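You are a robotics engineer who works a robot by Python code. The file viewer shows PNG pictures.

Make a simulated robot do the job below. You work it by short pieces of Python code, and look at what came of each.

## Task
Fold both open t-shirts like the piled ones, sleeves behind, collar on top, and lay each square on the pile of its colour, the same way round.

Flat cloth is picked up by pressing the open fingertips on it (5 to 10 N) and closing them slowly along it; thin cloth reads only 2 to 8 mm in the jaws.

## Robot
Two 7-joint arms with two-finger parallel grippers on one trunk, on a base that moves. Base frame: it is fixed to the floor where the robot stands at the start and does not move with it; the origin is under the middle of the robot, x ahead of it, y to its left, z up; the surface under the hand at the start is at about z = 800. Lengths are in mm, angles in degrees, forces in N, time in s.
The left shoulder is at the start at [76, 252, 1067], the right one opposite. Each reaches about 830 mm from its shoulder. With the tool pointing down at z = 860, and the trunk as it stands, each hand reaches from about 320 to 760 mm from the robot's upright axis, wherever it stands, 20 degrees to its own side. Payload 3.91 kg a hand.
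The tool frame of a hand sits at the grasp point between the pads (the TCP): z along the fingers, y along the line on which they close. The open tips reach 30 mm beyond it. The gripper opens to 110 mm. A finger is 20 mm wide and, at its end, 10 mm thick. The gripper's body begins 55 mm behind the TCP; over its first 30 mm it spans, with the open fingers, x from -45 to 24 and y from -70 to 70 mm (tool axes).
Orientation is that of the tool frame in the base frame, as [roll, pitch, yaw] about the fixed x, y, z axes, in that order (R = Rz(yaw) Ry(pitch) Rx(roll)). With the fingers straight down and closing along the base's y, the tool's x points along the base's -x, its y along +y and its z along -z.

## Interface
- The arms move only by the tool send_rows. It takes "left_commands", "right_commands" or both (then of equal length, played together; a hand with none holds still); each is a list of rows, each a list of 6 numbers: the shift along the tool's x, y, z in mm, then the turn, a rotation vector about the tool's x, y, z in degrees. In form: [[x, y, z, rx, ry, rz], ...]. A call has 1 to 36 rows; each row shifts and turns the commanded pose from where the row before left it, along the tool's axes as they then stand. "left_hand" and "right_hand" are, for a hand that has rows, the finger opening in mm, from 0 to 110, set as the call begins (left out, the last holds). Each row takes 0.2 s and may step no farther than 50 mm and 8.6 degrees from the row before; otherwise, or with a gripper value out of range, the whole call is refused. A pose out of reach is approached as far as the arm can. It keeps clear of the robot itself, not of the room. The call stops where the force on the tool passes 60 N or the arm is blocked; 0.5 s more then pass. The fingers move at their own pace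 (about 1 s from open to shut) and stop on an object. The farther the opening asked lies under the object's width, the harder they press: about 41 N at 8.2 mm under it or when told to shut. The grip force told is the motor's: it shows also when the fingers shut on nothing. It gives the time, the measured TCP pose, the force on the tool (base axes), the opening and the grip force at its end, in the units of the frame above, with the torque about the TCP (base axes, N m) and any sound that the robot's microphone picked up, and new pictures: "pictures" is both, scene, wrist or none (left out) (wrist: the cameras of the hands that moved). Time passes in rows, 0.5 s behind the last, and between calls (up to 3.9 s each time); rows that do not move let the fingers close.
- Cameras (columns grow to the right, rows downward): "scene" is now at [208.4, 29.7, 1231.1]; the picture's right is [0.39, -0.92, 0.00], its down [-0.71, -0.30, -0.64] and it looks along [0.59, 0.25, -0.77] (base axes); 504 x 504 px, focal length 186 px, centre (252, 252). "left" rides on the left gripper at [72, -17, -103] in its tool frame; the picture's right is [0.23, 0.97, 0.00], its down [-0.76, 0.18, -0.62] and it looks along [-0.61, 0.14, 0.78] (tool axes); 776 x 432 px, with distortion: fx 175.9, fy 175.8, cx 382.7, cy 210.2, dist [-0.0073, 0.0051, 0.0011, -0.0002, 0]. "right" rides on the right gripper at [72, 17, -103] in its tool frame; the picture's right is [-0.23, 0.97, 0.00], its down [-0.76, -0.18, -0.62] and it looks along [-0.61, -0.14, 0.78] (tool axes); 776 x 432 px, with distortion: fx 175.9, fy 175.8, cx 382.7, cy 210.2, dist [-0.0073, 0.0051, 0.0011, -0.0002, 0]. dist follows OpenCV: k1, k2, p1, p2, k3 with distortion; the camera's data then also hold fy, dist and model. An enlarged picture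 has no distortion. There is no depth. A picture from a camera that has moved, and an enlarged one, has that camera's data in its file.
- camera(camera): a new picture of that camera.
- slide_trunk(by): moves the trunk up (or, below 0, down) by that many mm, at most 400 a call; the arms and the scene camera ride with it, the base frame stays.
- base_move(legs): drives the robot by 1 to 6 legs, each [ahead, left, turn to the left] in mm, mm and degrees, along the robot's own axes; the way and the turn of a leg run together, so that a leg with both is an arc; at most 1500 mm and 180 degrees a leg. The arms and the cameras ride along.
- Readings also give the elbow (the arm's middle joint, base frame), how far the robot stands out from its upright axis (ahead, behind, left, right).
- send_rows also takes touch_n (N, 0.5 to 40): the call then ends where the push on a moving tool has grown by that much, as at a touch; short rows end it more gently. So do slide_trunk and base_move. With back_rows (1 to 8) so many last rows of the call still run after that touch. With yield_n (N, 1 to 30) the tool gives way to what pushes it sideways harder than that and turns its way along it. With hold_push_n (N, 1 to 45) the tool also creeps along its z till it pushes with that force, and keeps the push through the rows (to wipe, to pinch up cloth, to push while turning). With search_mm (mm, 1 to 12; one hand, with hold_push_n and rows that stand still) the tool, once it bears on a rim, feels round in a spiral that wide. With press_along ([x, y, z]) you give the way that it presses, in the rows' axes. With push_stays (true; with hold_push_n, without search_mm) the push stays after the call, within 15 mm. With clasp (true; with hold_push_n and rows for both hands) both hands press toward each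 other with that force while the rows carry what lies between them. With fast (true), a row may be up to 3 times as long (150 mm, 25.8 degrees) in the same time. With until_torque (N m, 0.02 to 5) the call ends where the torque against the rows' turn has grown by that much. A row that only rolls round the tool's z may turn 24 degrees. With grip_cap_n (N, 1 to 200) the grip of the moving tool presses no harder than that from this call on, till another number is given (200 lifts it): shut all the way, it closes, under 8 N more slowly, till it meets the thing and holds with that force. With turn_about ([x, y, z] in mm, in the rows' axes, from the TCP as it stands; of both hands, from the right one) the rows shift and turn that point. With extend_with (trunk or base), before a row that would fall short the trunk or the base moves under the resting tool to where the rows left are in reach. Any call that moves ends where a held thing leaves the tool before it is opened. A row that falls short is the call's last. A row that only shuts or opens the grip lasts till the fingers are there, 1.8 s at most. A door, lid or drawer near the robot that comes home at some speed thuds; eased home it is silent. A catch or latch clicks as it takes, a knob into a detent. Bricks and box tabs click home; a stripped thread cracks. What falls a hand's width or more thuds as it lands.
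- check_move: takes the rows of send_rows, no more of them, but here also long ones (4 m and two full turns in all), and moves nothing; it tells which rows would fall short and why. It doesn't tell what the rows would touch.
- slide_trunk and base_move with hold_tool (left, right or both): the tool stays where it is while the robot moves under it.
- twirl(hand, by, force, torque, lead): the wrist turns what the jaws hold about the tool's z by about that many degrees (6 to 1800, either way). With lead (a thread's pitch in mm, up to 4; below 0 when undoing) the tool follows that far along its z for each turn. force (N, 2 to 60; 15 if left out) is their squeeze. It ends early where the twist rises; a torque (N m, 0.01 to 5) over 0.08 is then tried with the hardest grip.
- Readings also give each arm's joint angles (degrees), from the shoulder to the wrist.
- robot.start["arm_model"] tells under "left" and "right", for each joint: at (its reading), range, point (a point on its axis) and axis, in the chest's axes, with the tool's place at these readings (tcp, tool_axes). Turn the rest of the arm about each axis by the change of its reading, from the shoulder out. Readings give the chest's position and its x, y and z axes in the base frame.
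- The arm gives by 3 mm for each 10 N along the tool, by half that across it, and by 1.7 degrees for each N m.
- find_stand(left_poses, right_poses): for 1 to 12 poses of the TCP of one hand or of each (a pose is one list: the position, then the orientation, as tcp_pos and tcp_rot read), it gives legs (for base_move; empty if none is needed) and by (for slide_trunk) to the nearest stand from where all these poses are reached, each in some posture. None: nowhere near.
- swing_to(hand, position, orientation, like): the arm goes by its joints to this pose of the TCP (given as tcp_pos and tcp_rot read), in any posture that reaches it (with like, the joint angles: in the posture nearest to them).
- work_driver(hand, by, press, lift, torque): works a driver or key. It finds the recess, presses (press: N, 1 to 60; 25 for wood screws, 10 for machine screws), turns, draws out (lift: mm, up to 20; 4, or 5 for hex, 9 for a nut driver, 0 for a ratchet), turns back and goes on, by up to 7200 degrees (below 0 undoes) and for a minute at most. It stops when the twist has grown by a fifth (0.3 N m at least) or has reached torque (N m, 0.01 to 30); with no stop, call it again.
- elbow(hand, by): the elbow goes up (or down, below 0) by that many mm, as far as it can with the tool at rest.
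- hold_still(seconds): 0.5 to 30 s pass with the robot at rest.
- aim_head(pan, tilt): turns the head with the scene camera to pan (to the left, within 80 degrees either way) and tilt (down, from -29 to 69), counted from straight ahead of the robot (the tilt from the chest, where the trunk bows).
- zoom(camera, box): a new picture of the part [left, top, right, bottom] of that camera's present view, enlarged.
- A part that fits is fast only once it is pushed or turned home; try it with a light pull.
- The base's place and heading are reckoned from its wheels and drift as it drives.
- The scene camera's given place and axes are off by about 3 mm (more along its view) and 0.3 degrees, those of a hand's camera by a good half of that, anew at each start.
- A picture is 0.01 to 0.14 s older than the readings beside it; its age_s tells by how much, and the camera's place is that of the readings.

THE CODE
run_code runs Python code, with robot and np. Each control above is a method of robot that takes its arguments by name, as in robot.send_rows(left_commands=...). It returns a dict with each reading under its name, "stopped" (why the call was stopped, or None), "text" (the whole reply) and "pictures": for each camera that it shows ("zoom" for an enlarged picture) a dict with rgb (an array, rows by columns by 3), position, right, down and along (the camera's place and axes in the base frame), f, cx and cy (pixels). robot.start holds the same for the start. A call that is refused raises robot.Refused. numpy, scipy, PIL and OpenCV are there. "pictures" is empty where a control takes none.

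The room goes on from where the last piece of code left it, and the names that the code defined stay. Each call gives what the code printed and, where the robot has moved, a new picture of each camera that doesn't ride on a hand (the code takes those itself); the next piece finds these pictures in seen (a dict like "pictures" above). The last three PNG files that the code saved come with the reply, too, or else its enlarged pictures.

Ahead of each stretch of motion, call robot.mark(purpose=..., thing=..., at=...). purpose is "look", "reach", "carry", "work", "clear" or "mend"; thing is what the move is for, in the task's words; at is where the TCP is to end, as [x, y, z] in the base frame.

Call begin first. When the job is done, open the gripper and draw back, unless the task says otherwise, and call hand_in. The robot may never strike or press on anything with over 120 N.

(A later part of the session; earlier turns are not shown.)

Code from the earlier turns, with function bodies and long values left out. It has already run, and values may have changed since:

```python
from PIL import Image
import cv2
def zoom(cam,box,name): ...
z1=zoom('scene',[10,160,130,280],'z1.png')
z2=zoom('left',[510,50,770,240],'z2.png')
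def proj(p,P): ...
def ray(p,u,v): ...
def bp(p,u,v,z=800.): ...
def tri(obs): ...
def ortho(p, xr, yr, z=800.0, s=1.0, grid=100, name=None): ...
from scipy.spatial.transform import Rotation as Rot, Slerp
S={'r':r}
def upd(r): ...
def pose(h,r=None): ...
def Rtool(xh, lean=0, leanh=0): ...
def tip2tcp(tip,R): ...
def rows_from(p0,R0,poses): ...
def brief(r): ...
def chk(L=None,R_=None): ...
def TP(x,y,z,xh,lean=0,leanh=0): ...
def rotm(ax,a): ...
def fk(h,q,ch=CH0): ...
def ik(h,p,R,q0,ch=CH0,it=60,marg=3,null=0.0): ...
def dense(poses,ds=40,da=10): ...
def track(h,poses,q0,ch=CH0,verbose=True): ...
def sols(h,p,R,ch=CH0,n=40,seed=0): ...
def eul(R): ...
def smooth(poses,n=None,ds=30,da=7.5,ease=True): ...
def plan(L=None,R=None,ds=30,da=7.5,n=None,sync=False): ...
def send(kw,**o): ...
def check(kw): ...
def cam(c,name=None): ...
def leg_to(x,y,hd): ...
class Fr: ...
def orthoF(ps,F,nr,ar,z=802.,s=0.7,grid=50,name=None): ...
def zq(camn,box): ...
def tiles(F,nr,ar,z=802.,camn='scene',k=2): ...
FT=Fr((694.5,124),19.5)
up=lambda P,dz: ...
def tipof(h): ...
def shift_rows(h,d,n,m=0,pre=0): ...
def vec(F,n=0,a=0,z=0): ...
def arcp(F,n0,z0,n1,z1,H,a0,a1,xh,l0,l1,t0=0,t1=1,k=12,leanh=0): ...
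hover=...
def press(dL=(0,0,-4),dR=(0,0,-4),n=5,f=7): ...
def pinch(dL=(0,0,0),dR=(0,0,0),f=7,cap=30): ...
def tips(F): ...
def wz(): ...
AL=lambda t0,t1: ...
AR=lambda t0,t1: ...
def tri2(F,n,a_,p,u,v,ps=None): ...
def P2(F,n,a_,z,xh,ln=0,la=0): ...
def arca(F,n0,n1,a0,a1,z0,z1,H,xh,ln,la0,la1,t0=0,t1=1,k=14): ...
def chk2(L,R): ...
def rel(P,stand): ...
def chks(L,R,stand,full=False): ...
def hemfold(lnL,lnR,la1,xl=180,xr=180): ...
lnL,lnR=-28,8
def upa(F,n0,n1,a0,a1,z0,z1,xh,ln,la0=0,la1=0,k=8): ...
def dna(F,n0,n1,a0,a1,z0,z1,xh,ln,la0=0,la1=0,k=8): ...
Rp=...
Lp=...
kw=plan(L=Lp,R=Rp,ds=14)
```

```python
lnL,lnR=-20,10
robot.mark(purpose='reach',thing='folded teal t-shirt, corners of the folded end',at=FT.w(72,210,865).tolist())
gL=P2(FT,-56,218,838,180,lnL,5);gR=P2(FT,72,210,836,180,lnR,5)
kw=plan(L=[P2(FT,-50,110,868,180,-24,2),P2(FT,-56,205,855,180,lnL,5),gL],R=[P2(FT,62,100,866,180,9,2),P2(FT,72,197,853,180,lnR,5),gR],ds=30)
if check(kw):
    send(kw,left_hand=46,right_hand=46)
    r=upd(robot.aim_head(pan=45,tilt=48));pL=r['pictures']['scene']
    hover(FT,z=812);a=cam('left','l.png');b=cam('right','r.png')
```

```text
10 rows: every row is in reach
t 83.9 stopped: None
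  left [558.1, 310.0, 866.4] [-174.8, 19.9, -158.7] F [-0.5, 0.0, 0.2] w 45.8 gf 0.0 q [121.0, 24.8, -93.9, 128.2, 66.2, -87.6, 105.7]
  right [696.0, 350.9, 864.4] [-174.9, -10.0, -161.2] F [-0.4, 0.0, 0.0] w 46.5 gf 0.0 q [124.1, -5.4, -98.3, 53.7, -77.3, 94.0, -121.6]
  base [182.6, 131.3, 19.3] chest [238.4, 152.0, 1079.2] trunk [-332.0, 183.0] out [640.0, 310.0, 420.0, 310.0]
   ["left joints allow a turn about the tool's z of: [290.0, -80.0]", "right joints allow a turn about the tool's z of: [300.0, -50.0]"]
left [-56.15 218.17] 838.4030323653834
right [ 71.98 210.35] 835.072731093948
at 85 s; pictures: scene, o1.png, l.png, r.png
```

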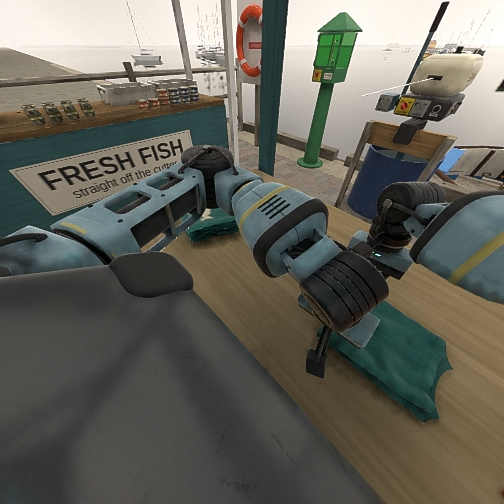

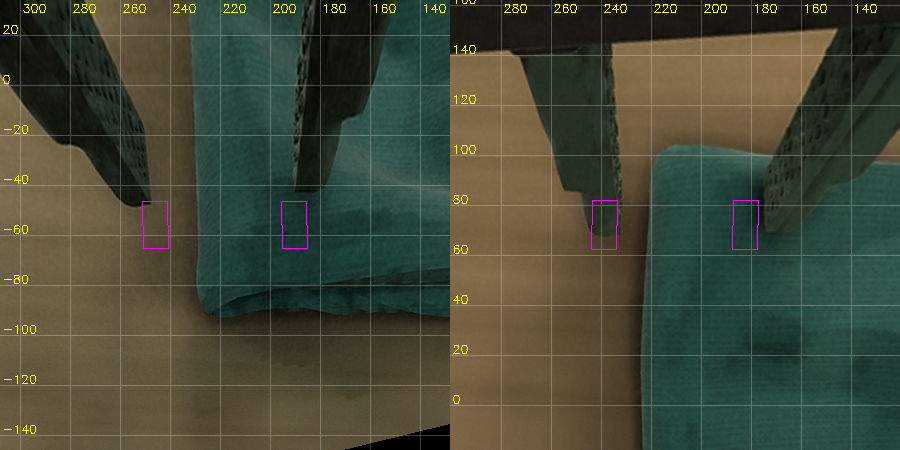

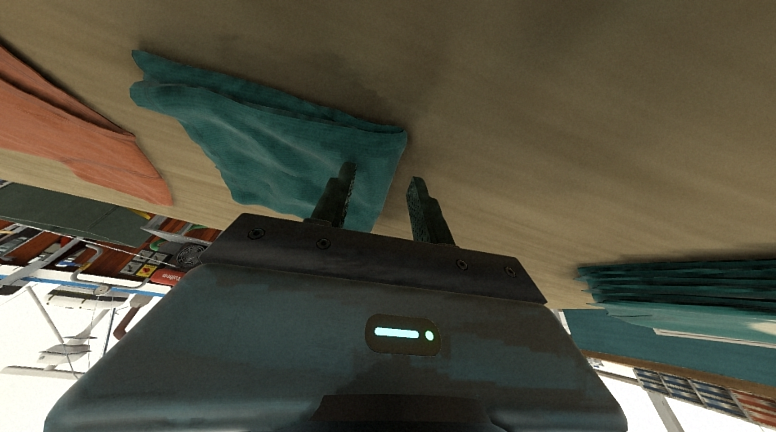

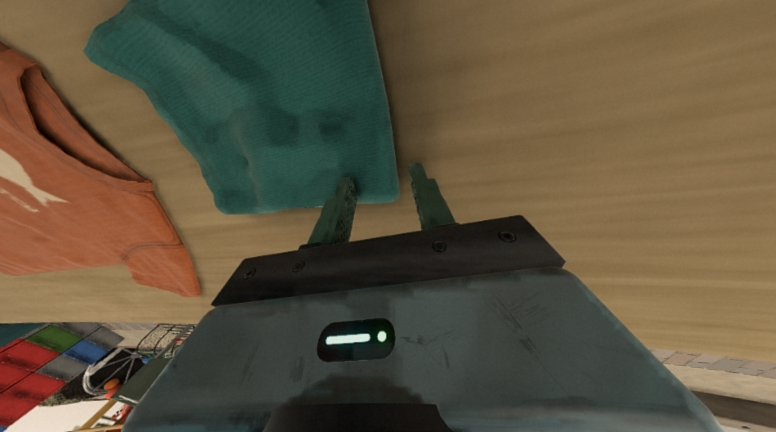

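```python
X,e=tri([(z1,27,155),(z2,577,388)]);print('sign corner',X,e,'lateral',-X[0]*0.281+X[1]*0.96)
r=upd(robot.send_rows(left_commands=shift_rows('left',vec(FT,-3,-4,-24),3,5),right_commands=shift_rows('right',vec(FT,2,-4,-24),3,5),hold_push_n=7));brief(r);tips(FT)
zl,zr=wz()
```

```text
sign corner [ 681.72 2314.86  362.23] [array([-3.7, -2.1]), array([-3.6, -1. ])] lateral 2030.705420995936
t 87.3 stopped: None
  left [560.2, 305.3, 835.1] [-174.6, 20.0, -158.6] F [-1.8, 0.7, 7.1] w 45.8 gf 0.0 q [117.3, 23.8, -96.7, 126.7, 60.9, -86.0, 106.2]
  right [697.6, 347.0, 834.4] [-174.7, -9.9, -161.3] F [-0.9, 1.4, 7.4] w 46.2 gf 0.1 q [121.3, -5.1, -99.7, 53.6, -79.0, 91.6, -122.0]
  base [182.6, 131.3, 19.3] chest [237.5, 151.6, 1079.2] trunk [-332.0, 183.0] out [640.0, 310.0, 420.0, 310.0]
   ["left joints allow a turn about the tool's z of: [310.0, -90.0]", "right joints allow a turn about the tool's z of: [300.0, -50.0]"]
left [-55.77 213.25] 807.0
right [ 72.19 206.48] 805.0
at 87 s; pictures: scene, w.png
```

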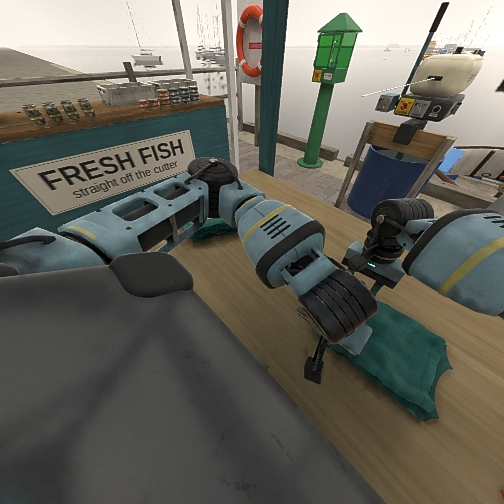

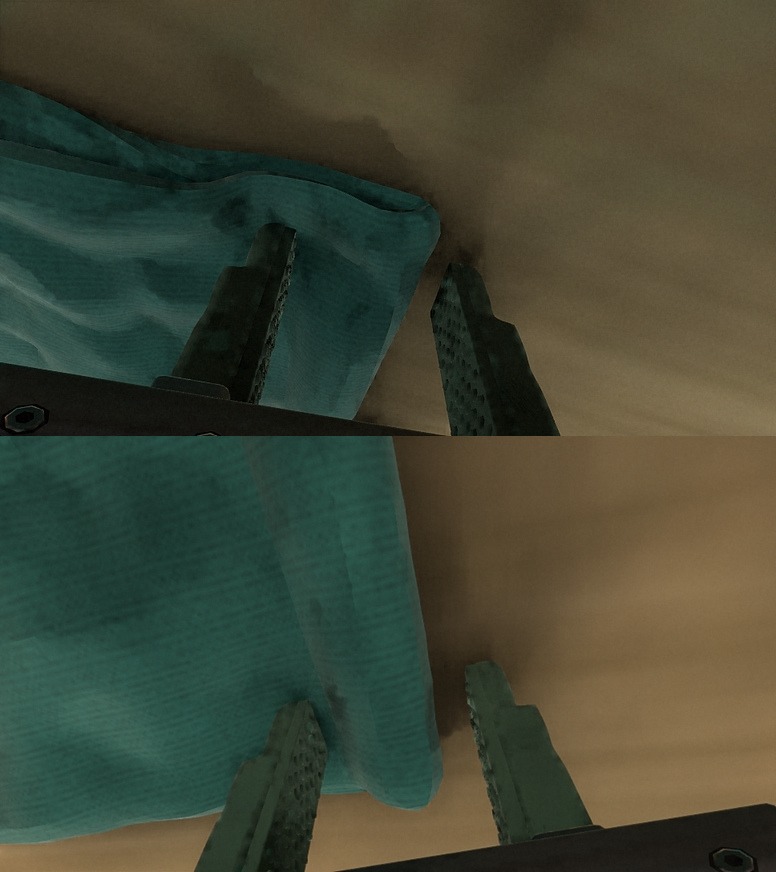

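```python
pinch(vec(FT,0,-14,0),vec(FT,0,-14,0));tips(FT);wz();
```

```text
t 89.4 stopped: None
  left [565.4, 291.9, 837.3] [-174.7, 20.2, -158.5] F [-0.4, 0.9, 6.8] w 7.3 gf 31.0 q [117.2, 21.1, -96.1, 125.0, 61.2, -87.0, 107.1]
  right [702.3, 334.3, 835.9] [-175.1, -10.0, -161.4] F [-0.8, 0.2, 6.8] w 7.3 gf 23.0 q [121.6, -2.3, -99.4, 56.8, -78.9, 91.4, -121.5]
  base [182.6, 131.2, 19.3] chest [237.7, 151.6, 1079.2] trunk [-332.0, 183.0] out [640.0, 310.0, 410.0, 310.0]
   ["left joints allow a turn about the tool's z of: [310.0, -80.0]", "right joints allow a turn about the tool's z of: [300.0, -50.0]"]
left [-55.24 198.95] 809.3
right [ 72.32 193.15] 806.5
at 90 s; pictures: scene, w.png
```

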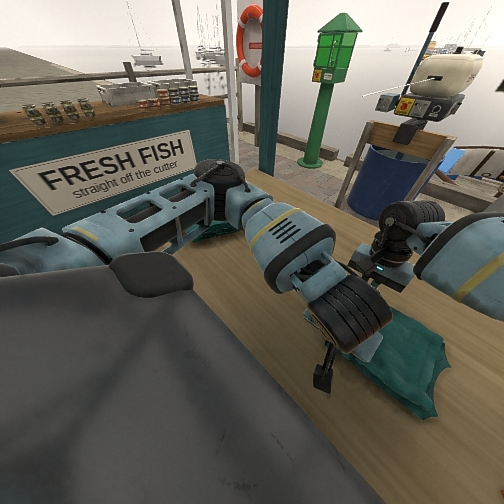

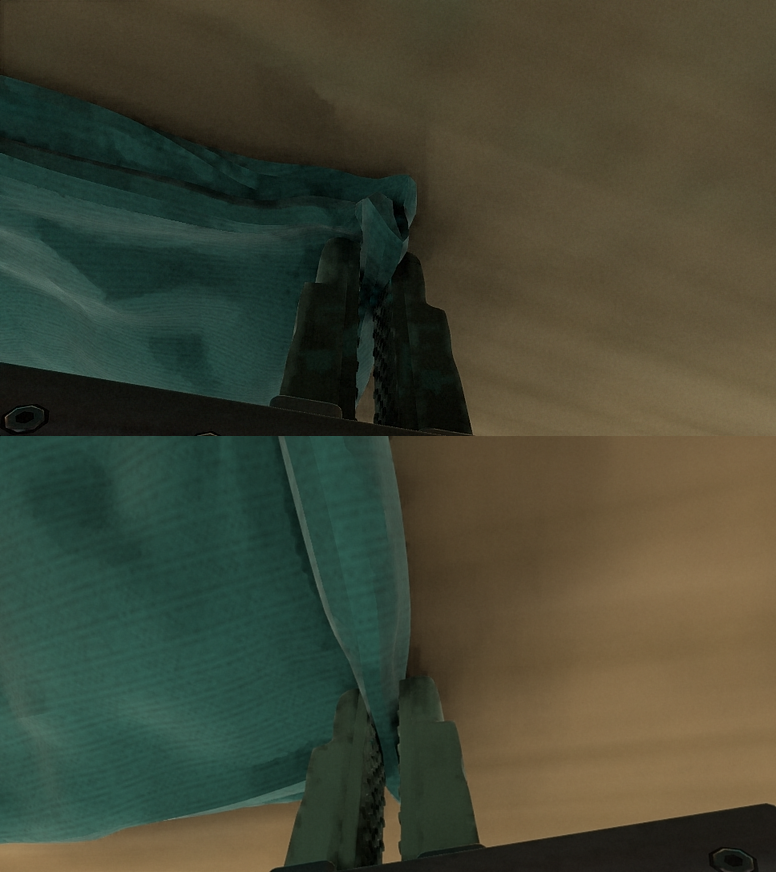

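```python
def pair(c,z,hd,la,half=64,lnL=-20,lnR=10,dz=1.4):
    """c: xy of the middle; hd: heading of the line from the left hand to the right one; la leans toward hd+90"""
    F=Fr(c,hd);return P2(F,-half,0,z+dz,180,lnL,la),P2(F,half,0,z-dz,180,lnR,la)
def pairs(lst,**k):
    ps=[pair(*w,**k) for w in lst];return [p[0] for p in ps],[p[1] for p in ps]
def interp(way,m=6):
    out=[]
    for w0,w1 in zip(way,way[1:]):
        for t in np.linspace(0,1,m+1)[1:]: out.append(tuple(np.asarray(x)*(1-t)+np.asarray(y)*t for x,y in zip(w0,w1)))
    return out
def planpair(way,ds=25,da=6,m=6,**k):
    """both hands share one time base"""
    L,R=pairs(interp(way,m),**k);L=[pose('left')]+L;R=[pose('right')]+R
    seg=np.array([max(max(np.linalg.norm(W[i+1][0]-W[i][0])/ds,(W[i][1].inv()*W[i+1][1]).magnitude()*57.3/da) for W in(L,R)) for i in range(len(L)-1)])+1e-6
    return plan2(L,R,seg)
def plan2(L,R,seg):
    cum=np.r_[0,np.cumsum(seg)];n=int(np.ceil(cum[-1]))+2;v=np.ones(n)
    if n>=4: v[[0,-1]]=0.35;v[[1,-2]]=0.75
    s=np.cumsum(v)/v.sum()*cum[-1];kw={}
    for h,W in(('left',L),('right',R)):
        out=[]
        for x in s:
            i=int(np.clip(np.searchsorted(cum,x-1e-9)-1,0,len(seg)-1));t=min(1,(x-cum[i])/seg[i]);(p0,R0),(p1,R1)=W[i],W[i+1]
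            out.append((p0+(p1-p0)*t,R0*Rot.from_rotvec((R0.inv()*R1).as_rotvec()*t)))
        kw[h+'_commands']=rows_from(*W[0],out)
    return kw
h0=19.5-2.6
way=[(FT.w(8.5,196),808,h0,5),(FT.w(8.5,190),860,h0,3),(FT.w(8.5,160),950,h0,0),(FT.w(12,140),1030,h0,0),(FT.w(25,150),1085,h0-25,-5),(FT.w(45,178),1110,19.5-90,-20)]
kw=planpair(way,ds=22,da=6);ok=check(kw)
# lay-down poses, tested for a robot standing square to the pile
for X0 in(400,440):
    lay=[((X0+235,0),1075,-90,-20),((X0+205,0),1055,-90,-22),((X0+100,0),960,-90,-35),((X0+20,0),878,-90,-42)]
    print(X0,chks(*pairs(way[2:5]),(*S['r']['robot x, y, heading'],)),'|',chks(*pairs([((520,0),1100,-50,-10)]+lay),(0,0,0)))
```

```text
28 rows: left hand would fall short: row 14, 15, 16 (row 14: the arm would meet the robot's body; short by 5.0 mm and 2.0 degrees; another posture of the arm reaches the last pose; with extend_with the robot looks for a place from which the rows are in reach)
400 left : row 3 (row 3: the arm would meet the robot's body; short by 37.0 mm and 13.0  | left : row 5 (row 5: joint 4 at its end; short by 29.0 mm and 2.0  | right : row 5 (row 5: joint 4 at its end; short by 8.0 mm and 1.0 
440 left : row 3 (row 3: the arm would meet the robot's body; short by 37.0 mm and 13.0  | every row is in reach
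at 90 s; pictures: scene
```

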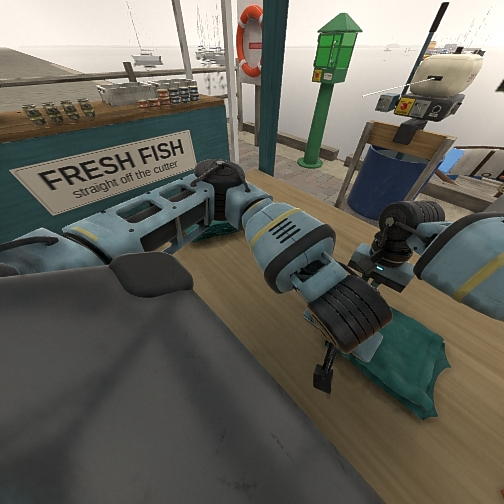

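```python
way=[(FT.w(8.5,196),808,h0,5),(FT.w(8.5,192),860,h0,3),(FT.w(14,178),950,h0,2),(FT.w(30,172),1025,h0-10,0),(FT.w(55,175),1075,h0-40,-5),(FT.w(85,178),1105,19.5-90,-20)]
kw=planpair(way,ds=22,da=6)
if check(kw):
    robot.mark(purpose='carry',thing='folded teal t-shirt to the teal pile',at=[360,795,900])
    send(kw)
    r=upd(robot.aim_head(pan=0,tilt=45))
    a=cam('left','l.png');b=cam('right','r.png')
```

```text
26 rows: every row is in reach
t 95.8 stopped: None
  left [682.8, 386.7, 1128.9] [158.9, 18.7, 102.2] F [-0.2, -0.1, -0.5] w 6.6 gf 29.2 q [133.3, 27.1, -65.3, 91.5, 91.9, -93.2, -26.6]
  right [729.3, 252.3, 1127.9] [159.8, -8.9, 112.9] F [-0.4, -0.2, -0.6] w 6.6 gf 22.2 q [153.3, 24.1, -92.6, 88.0, -75.2, 83.8, -26.7]
  base [182.6, 131.3, 19.3] chest [238.5, 152.0, 1078.8] trunk [-332.0, 183.0] out [590.0, 310.0, 460.0, 420.0]
   ["left joints allow a turn about the tool's z of: [140.0, -200.0]", "right joints allow a turn about the tool's z of: [200.0, -140.0]"]
at 97 s; pictures: scene, l.png, r.png
```

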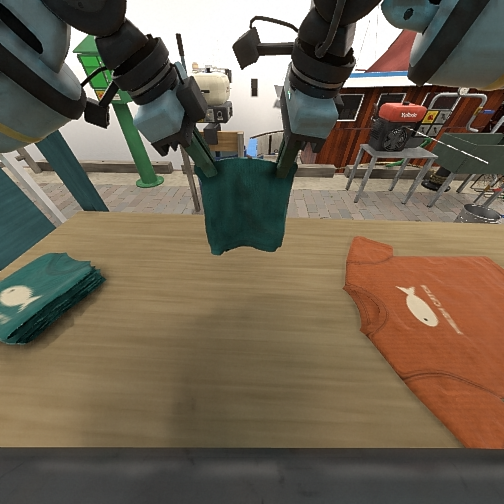

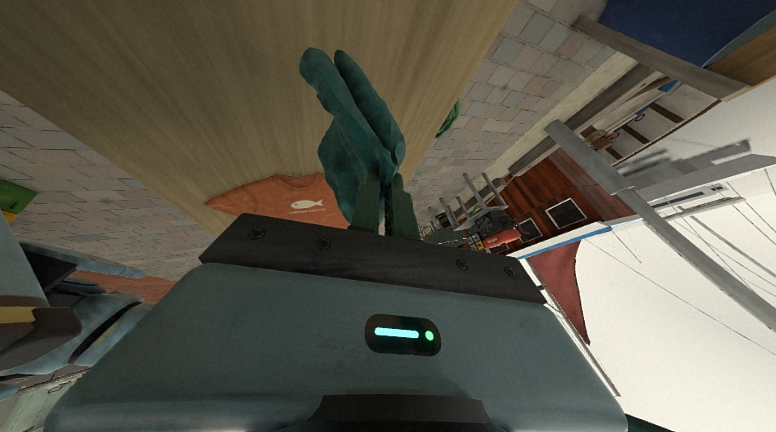

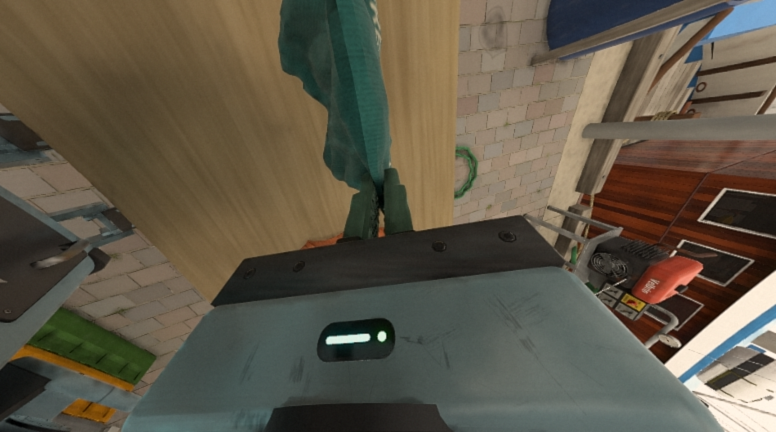

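```python
lg=leg_to(-95,750,4);print(lg)
r=upd(robot.base_move(legs=[lg]));brief(r)
FP=Fr((452,795),0)
ps1=cam('scene');T=tiles(FP,(-160,160),(-160,160),z=857,k=1);zP=T[-1]
orthoF(T,FP,(-170,170),(-170,170),z=857,s=0.45,grid=50,name='o1.png')
Image.fromarray(zP['rgb']).save('z1.png');b=cam('right','r.png');a=cam('left')
```

```text
[-147.38303071503387, 663.9819644367808, -15.3]
t 107.0 stopped: stopped in leg 1: the robot was blocked (the scanner: something stands in the base's way); the commanded pose is now the measured one
  left [477.5, 796.1, 1128.8] [158.9, 18.6, 88.8] F [0.0, -0.4, -0.4] w 6.6 gf 28.5 q [133.3, 27.2, -65.3, 91.6, 91.9, -93.2, -26.5]
  right [492.1, 653.9, 1128.4] [159.8, -8.9, 99.5] F [-0.4, 0.4, 0.0] w 6.6 gf 21.4 q [153.3, 24.1, -92.6, 88.0, -75.3, 83.8, -26.9]
  base [-65.7, 663.2, 5.6] chest [-8.9, 671.3, 1078.8] trunk [-331.0, 183.0] out [590.0, 310.0, 460.0, 420.0]
   ['stops so far: 1', "stopped in leg 1: the robot was blocked (the scanner: something stands in the base's way); the commanded pose is now the measured one"]
at 107 s; pictures: scene, o1.png, z1.png, r.png
```

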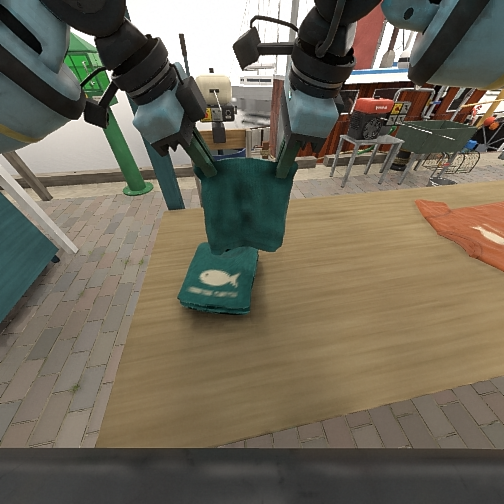

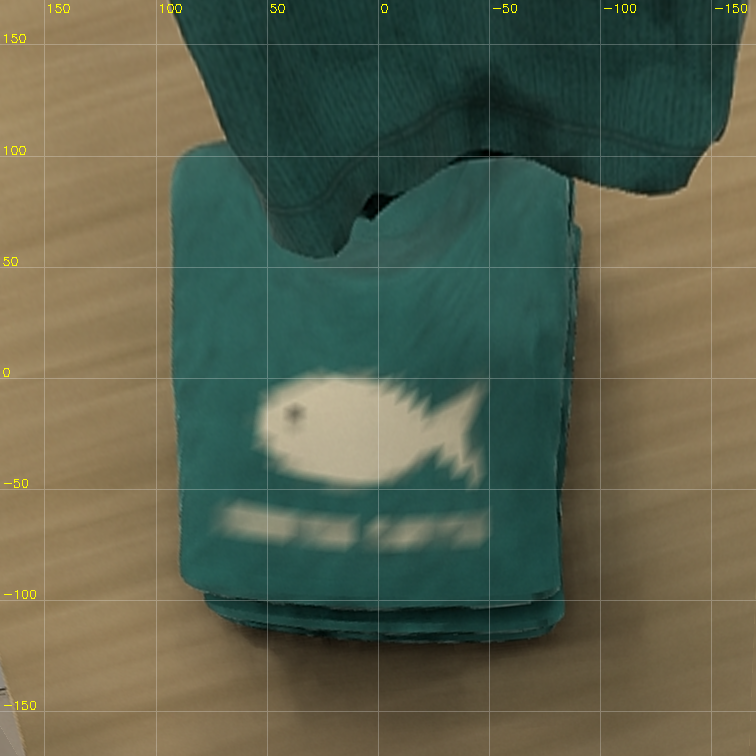

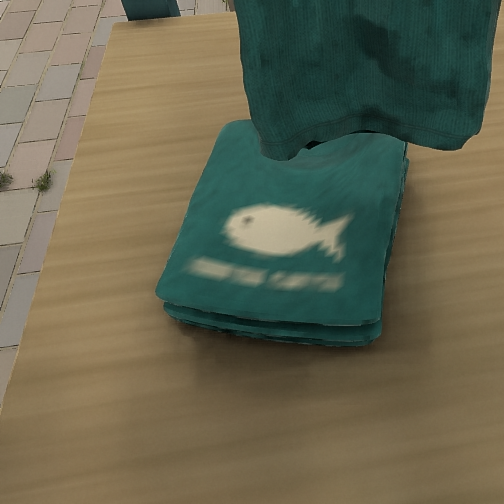

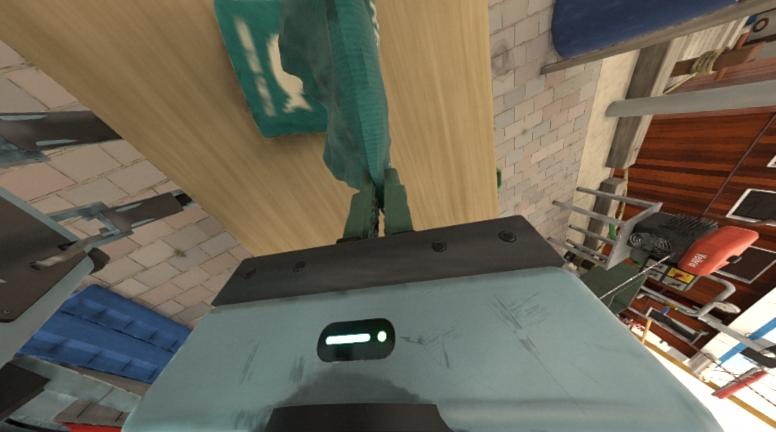

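```python
Image.fromarray(a['rgb']).save('l.png')
zl=zoom('left',[230,20,480,200],'z2.png')
zs=zoom('scene',[180,140,310,270],'z3.png')
tips(FP)
```

```text
z2.png (436, 776, 3) {'position': array([ 425.8,  894.5, 1190.6]), 'right': array([0.92, 0.31, 0.26]), 'down': array([-0.07, -0.51,  0.86]), 'along': array([ 0.4 , -0.8 , -0.45]), 'f': 423.9, 'cx': 454.7, 'cy': 460.7, 'age_s': 0.037}
z3.png (504, 504, 3) {'position': array([ 149.7,  687. , 1239.3]), 'right': array([ 0.1, -1. ,  0. ]), 'down': array([-0.7 , -0.07, -0.71]), 'along': array([ 0.7 ,  0.07, -0.71]), 'f': 721.1, 'cx': 279.1, 'cy': 434.2, 'age_s': 0.051}
left [36.11 -8.05] 1102.3
right [  49.6  -135.09] 1100.6
at 107 s; pictures: l.png, z2.png, z3.png
```

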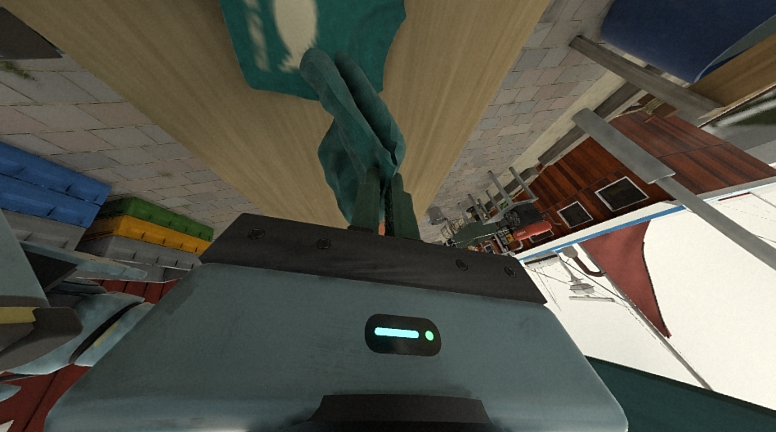

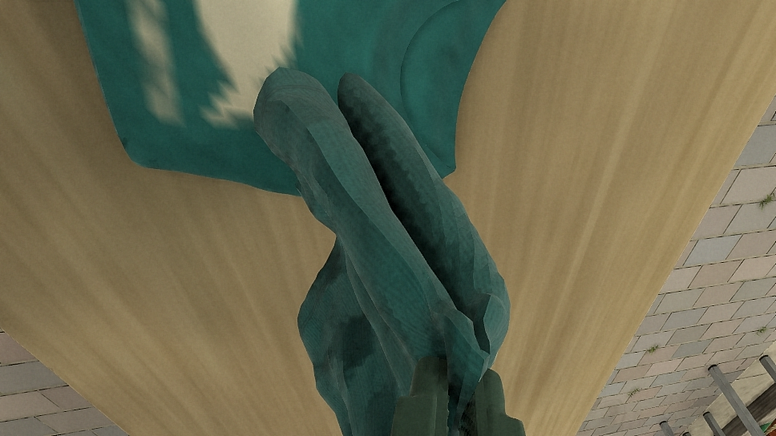

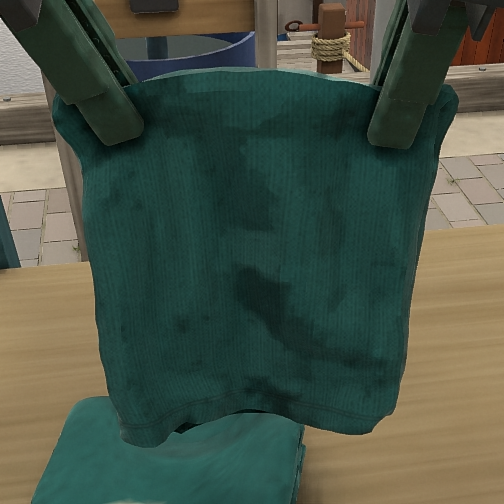

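```python
def show(name,obs,F):
    X,e=tri(obs);print(name,F.l(X).round(0),round(X[2]),e)
show('hem corner L',[(zs,140,443),(zl,268,80)],FP)
show('hem corner L b',[(zs,122,432),(zl,278,69)],FP)
show('pile near right',[(zP,381,320),(zl,135,162)],FP)
show('pile far right',[(zP,407,143),(zl,453,172)],FP)
show('tail',[(zP,354,213),(zl,250,128)],FP)
# package outline on the upright plane through the fingertips
pl,pr_=tipof('left'),tipof('right');u=(pl-pr_);u[2]=0;u/=np.linalg.norm(u);nrm=np.cross(u,[0,0,1]);c=(pl+pr_)/2
for nm,uv in dict(topL=(52,110),topR=(459,95),midL=(93,270),midR=(420,270),botL=(120,430),botR=(396,410),hemL=(145,446),hemR=(360,434),hemM=(255,410),topM=(260,70),fL=(125,143),fR=(390,148)).items():
    d=ray(zs,*uv);t=((c-zs['position'])@nrm)/(d@nrm);X=zs['position']+t*d;print(nm,round((X-c)@u),round(X[2]-c[2]))
```

```text
hem corner L [-14.   5.] 932 [array([-3. ,  2.1]), array([3.2, 5.6])]
hem corner L b [-11.  14.] 939 [array([-0.4,  0.3]), array([0.5, 0.9])]
pile near right [-93. -82.] 852 [array([ 0.2, -0.2]), array([-0.3, -0.4])]
pile far right [148. -80.] 792 [array([-4.,  4.]), array([2.9, 7.4])]
tail [-20. -46.] 874 [array([-7.9,  5.8]), array([ 8.9, 14.7])]
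topL 104 6
topR -86 12
midL 101 -80
midR -80 -81
botL 105 -205
botR -79 -187
hemL 91 -220
hemR -57 -210
hemM 14 -187
topM 7 24
fL 73 -10
fR -56 -12
at 107 s; pictures: none, as the robot has not moved
```

```python
def draw(p,lines,col=(255,0,255)):
    im=np.ascontiguousarray(p['rgb']).copy()
    for L in lines:
        uv=proj(p,L)
        for q in uv:
            if np.isfinite(q).all(): cv2.circle(im,(int(q[0]),int(q[1])),2,col,-1)
    return im
lines=[[c+u*s+[0,0,-d] for d in range(0,241,20)] for s in(95,-90)]
im=np.vstack([draw(zl,lines),draw(zq('right',[200,0,520,200]),lines)]);Image.fromarray(im).save('w.png')
print(r['left_joint angles'])
```

```text
[133.3, 27.2, -65.3, 91.6, 91.9, -93.2, -26.5]
at 107 s; pictures: w.png
```

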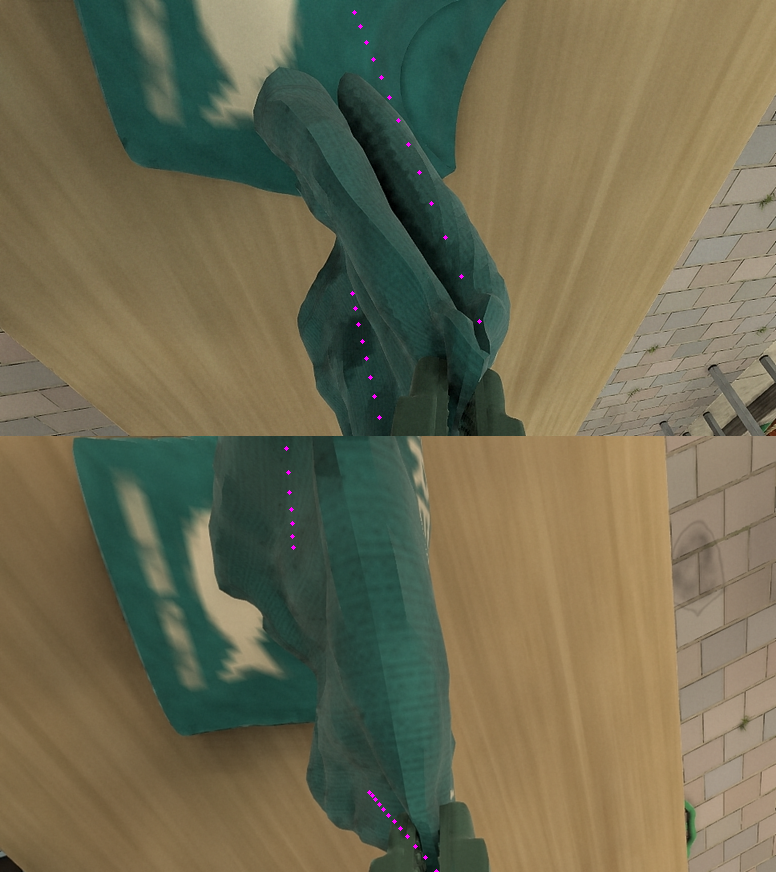

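```python
ims=[orthoF(p,FP,(-150,150),(-140,140),z=855,s=0.7,grid=50) for p in ([ps1,zP],[a,zq('left',[200,0,450,130])],[b,zq('right',[200,0,450,150])])]
Image.fromarray(np.hstack(ims)).save('o1.png');print(FP.l(b['position']),FP.l(a['position']),FP.l(ps1['position']))
```

```text
[ 11.4 -89.9] [-26.2  99.5] [-302.3 -108. ]
at 107 s; pictures: o1.png
```

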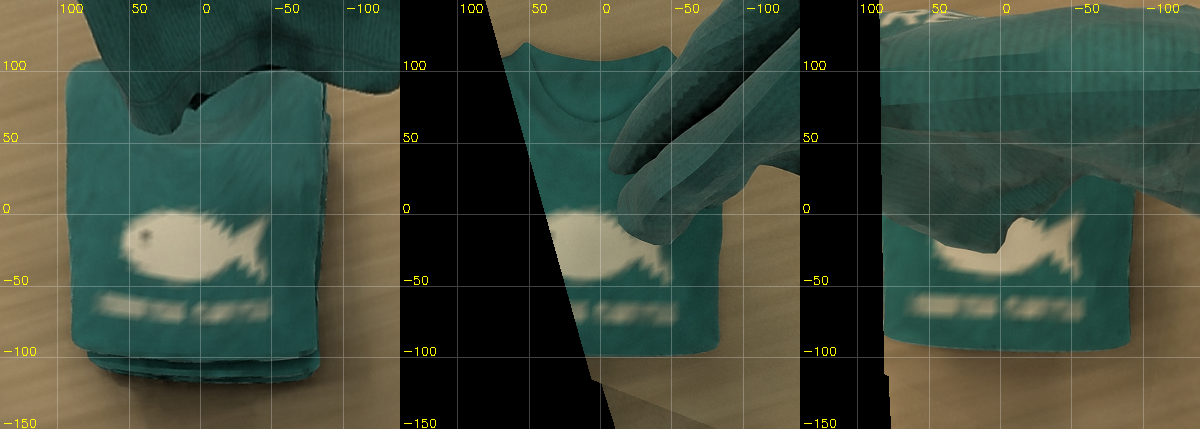

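```python
hp=-89.5;ac=-2
cur=((tipof('left')+tipof('right'))/2)
lay=[(cur[:2],cur[2],-84,-20),(FP.w(130,-15),1075,-88,-20),(FP.w(172,ac),1030,hp,-20),(FP.w(165,ac),1006,hp,-21),(FP.w(110,ac),1000,hp,-26),(FP.w(50,ac),972,hp,-32),(FP.w(0,ac),935,hp,-37),(FP.w(-38,ac),898,hp,-40),(FP.w(-62,ac),880,hp,-42)]
ok=check(planpair(lay,ds=20,da=6,m=3))
if ok:
    robot.mark(purpose='carry',thing='folded teal t-shirt onto the teal pile',at=FP.w(-62,ac,902).tolist())
    send(planpair(lay[:6],ds=20,da=6,m=3))
    a=cam('left','l.png');b=cam('right','r.png');zoom('scene',[150,180,300,330],'z1.png')
```

```text
26 rows: every row is in reach
t 111.3 stopped: None
  left [486.4, 866.7, 996.7] [146.3, 17.0, 79.5] F [-0.1, -0.7, -0.3] w 6.6 gf 28.3 q [115.2, 45.3, -67.4, 110.3, 76.6, -74.2, -37.0]
  right [486.8, 723.1, 995.2] [147.9, -8.6, 96.0] F [-0.3, 0.6, 0.1] w 6.6 gf 21.0 q [146.6, 16.1, -104.1, 101.3, -100.3, 68.3, 1.6]
  base [-65.7, 663.2, 5.6] chest [-9.0, 671.4, 1079.3] trunk [-331.0, 183.0] out [600.0, 310.0, 540.0, 380.0]
   ["left joints allow a turn about the tool's z of: [130.0, -230.0]", "right joints allow a turn about the tool's z of: [200.0, -170.0]", 'stops so far: 1']
z1.png (504, 504, 3) {'position': array([ 149.5,  686.9, 1239.9]), 'right': array([ 0.1, -1. ,  0. ]), 'down': array([-0.7 , -0.07, -0.71]), 'along': array([ 0.7 ,  0.07, -0.71]), 'f': 625.0, 'cx': 342.7, 'cy': 241.9, 'age_s': 0.052}
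at 112 s; pictures: scene, l.png, r.png, z1.png
```

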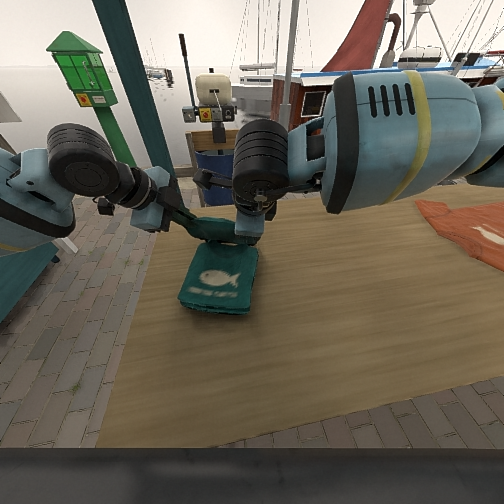

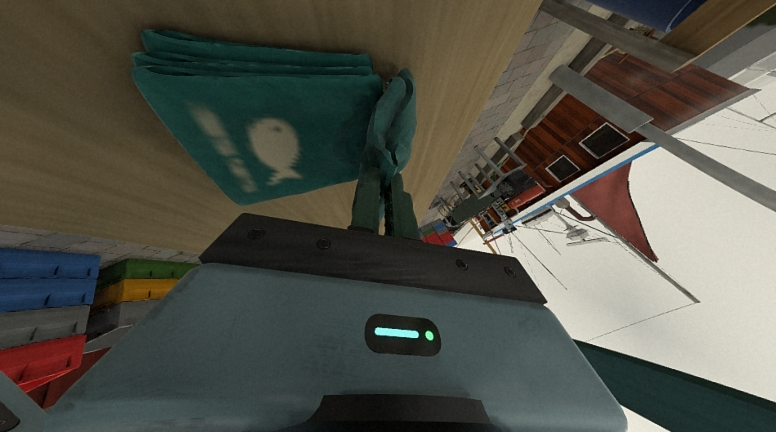

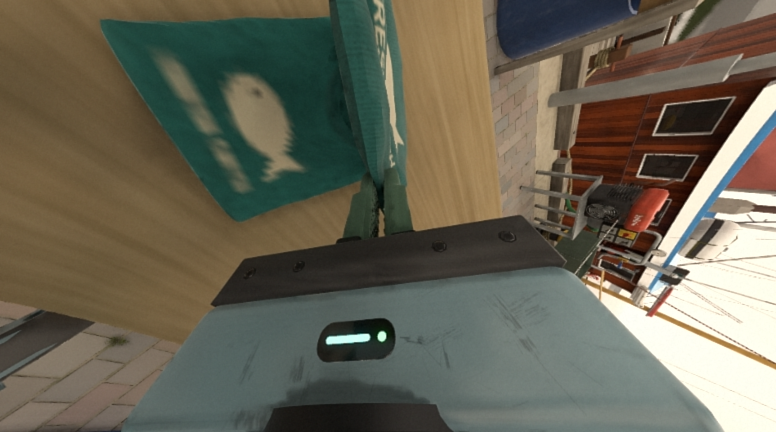

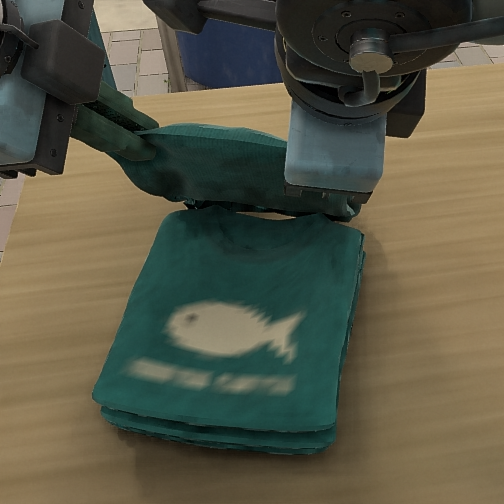

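```python
send(planpair(lay[5:],ds=16,da=6,m=3));tips(FP)
a=cam('left','l.png');b=cam('right','r.png')
ims=[orthoF(p,FP,(-150,170),(-150,150),z=872,s=0.7,grid=50) for p in (tiles(FP,(-160,170),(-160,160),z=872,k=1),[a],[b])]
Image.fromarray(np.hstack(ims)).save('o1.png')
```

```text
t 114.6 stopped: None
  left [370.5, 867.2, 902.9] [136.3, 14.5, 76.8] F [0.3, -1.5, 0.0] w 6.6 gf 28.3 q [99.7, 60.3, -73.3, 141.4, 47.1, -65.4, -18.4]
  right [371.7, 724.3, 900.4] [137.2, -7.5, 97.2] F [-0.1, 0.8, 0.2] w 6.6 gf 21.8 q [143.2, 7.9, -112.8, 126.3, -126.4, 78.1, 39.2]
  base [-65.7, 663.2, 5.6] chest [-8.9, 671.4, 1079.0] trunk [-331.0, 183.0] out [490.0, 310.0, 600.0, 340.0]
   ["left joints allow a turn about the tool's z of: [190.0, -250.0]", "right joints allow a turn about the tool's z of: [180.0, -110.0]", 'stops so far: 1']
left [-62.56  62.18] 881.9
right [-60.44 -65.29] 878.6
at 115 s; pictures: scene, l.png, r.png, o1.png
```

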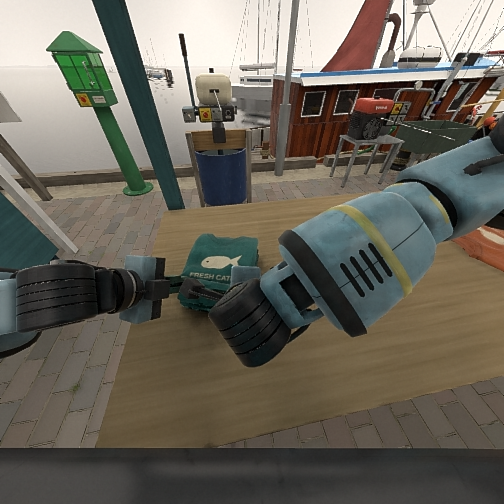

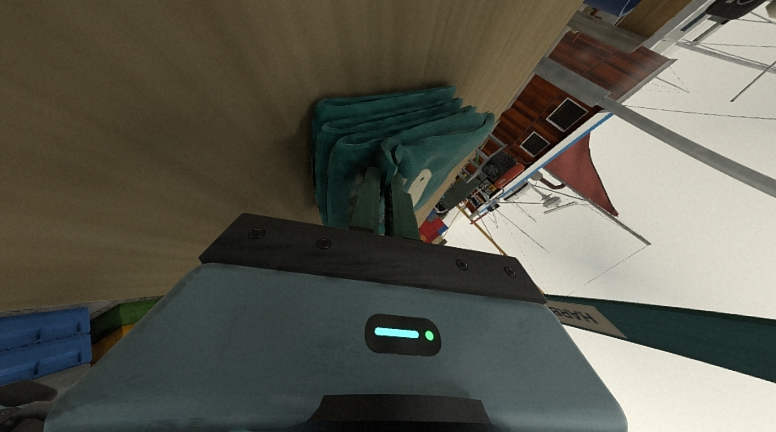

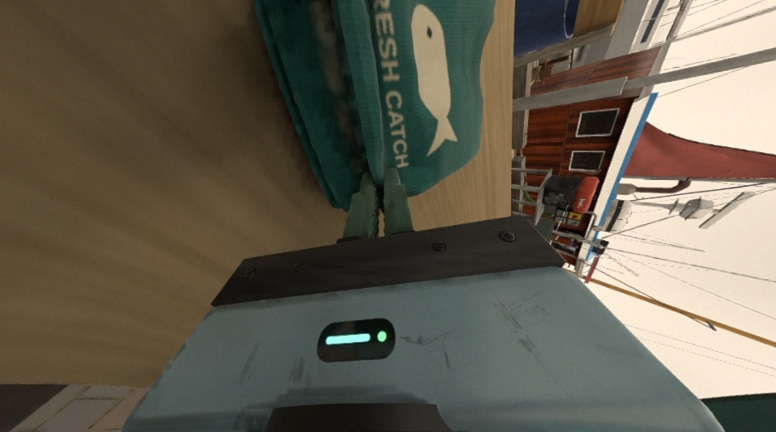

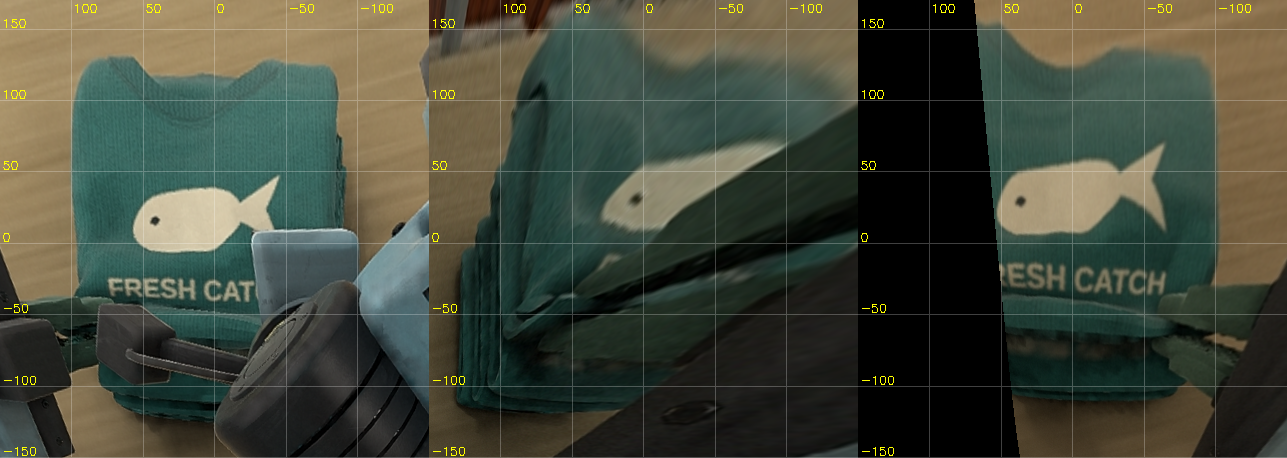

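```python
robot.mark(purpose='clear',thing='teal t-shirt on its pile',at=FP.w(-90,-150,1000).tolist())
pl,Rl=pose('left');pr_,Rr=pose('right')
kw=plan(L=[(pl+vec(FP,-12,28,6),Rl),(pl+vec(FP,-16,60,16),Rl),(pl+vec(FP,-5,85,70),Rl)],R=[(pr_+vec(FP,-16,-26,6),Rr),(pr_+vec(FP,-24,-58,16),Rr),(pr_+vec(FP,-20,-85,70),Rr)],ds=14)
kw={k:[[0]*6]*2+v for k,v in kw.items()}
if check(kw):
    send(kw,left_hand=28,right_hand=28)
    a=cam('left','l.png');b=cam('right','r.png')
    T=tiles(FP,(-160,170),(-160,160),z=872,k=1);Image.fromarray(T[-1]['rgb']).save('z1.png')
```

```text
14 rows: every row is in reach
t 118.8 stopped: None
  left [364.9, 952.9, 973.3] [136.5, 14.6, 76.9] F [-0.4, -0.3, -0.1] w 27.6 gf 0.0 q [106.4, 77.2, -64.6, 139.1, 72.7, -59.5, -36.7]
  right [350.9, 638.9, 970.6] [137.2, -7.5, 97.2] F [-0.1, -0.1, 0.0] w 27.6 gf 0.0 q [150.9, 26.0, -105.8, 141.6, -118.0, 80.9, 32.4]
  base [-65.7, 663.2, 5.6] chest [-9.0, 671.4, 1079.2] trunk [-331.0, 183.0] out [500.0, 310.0, 640.0, 440.0]
   ["left joints allow a turn about the tool's z of: [130.0, -210.0]", "right joints allow a turn about the tool's z of: [160.0, -210.0]", 'stops so far: 1']
at 119 s; pictures: scene, l.png, r.png, z1.png
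```

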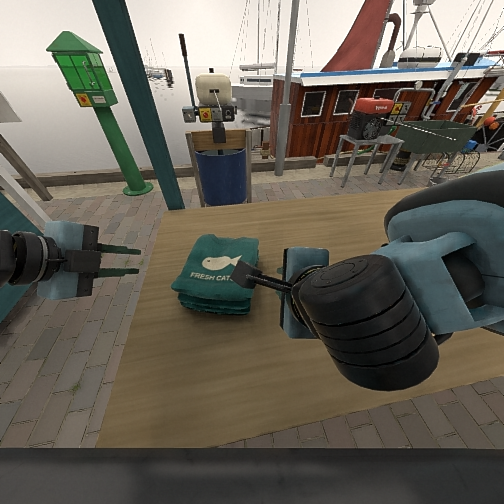

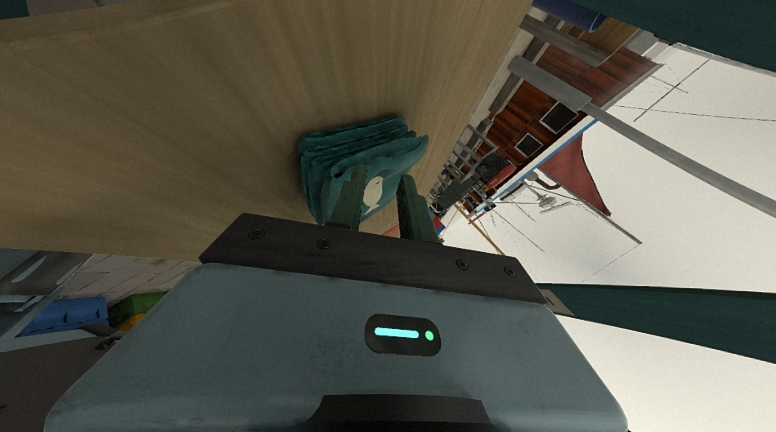

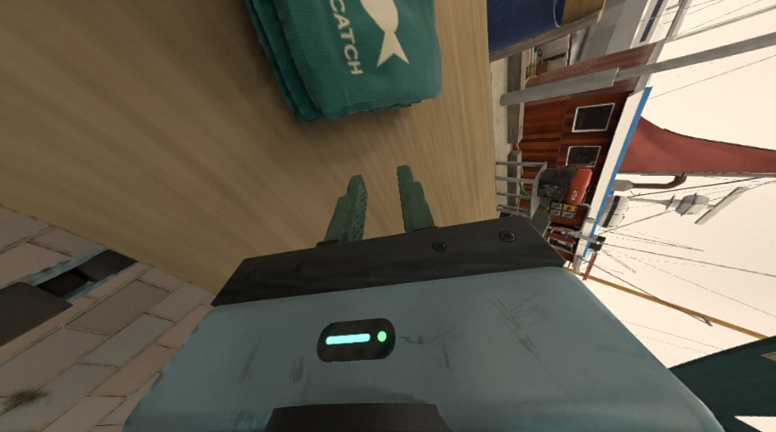

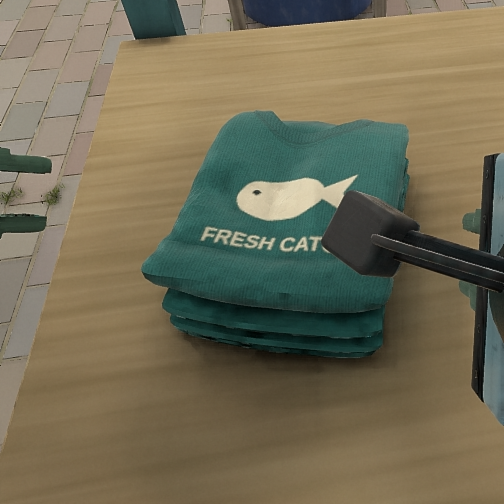

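```python
zl=zq('left',[280,100,450,230]);zr=zq('right',[230,0,460,135]);zs=T[-1]
Image.fromarray(np.vstack([zl['rgb'],zr['rgb']])).save('w.png')
ims=[orthoF(p,FP,(-150,170),(-150,150),z=882,s=0.6,grid=50) for p in (T,[b,zr])]
Image.fromarray(np.hstack(ims)).save('o1.png')
```

```text
at 119 s; pictures: w.png, o1.png
```

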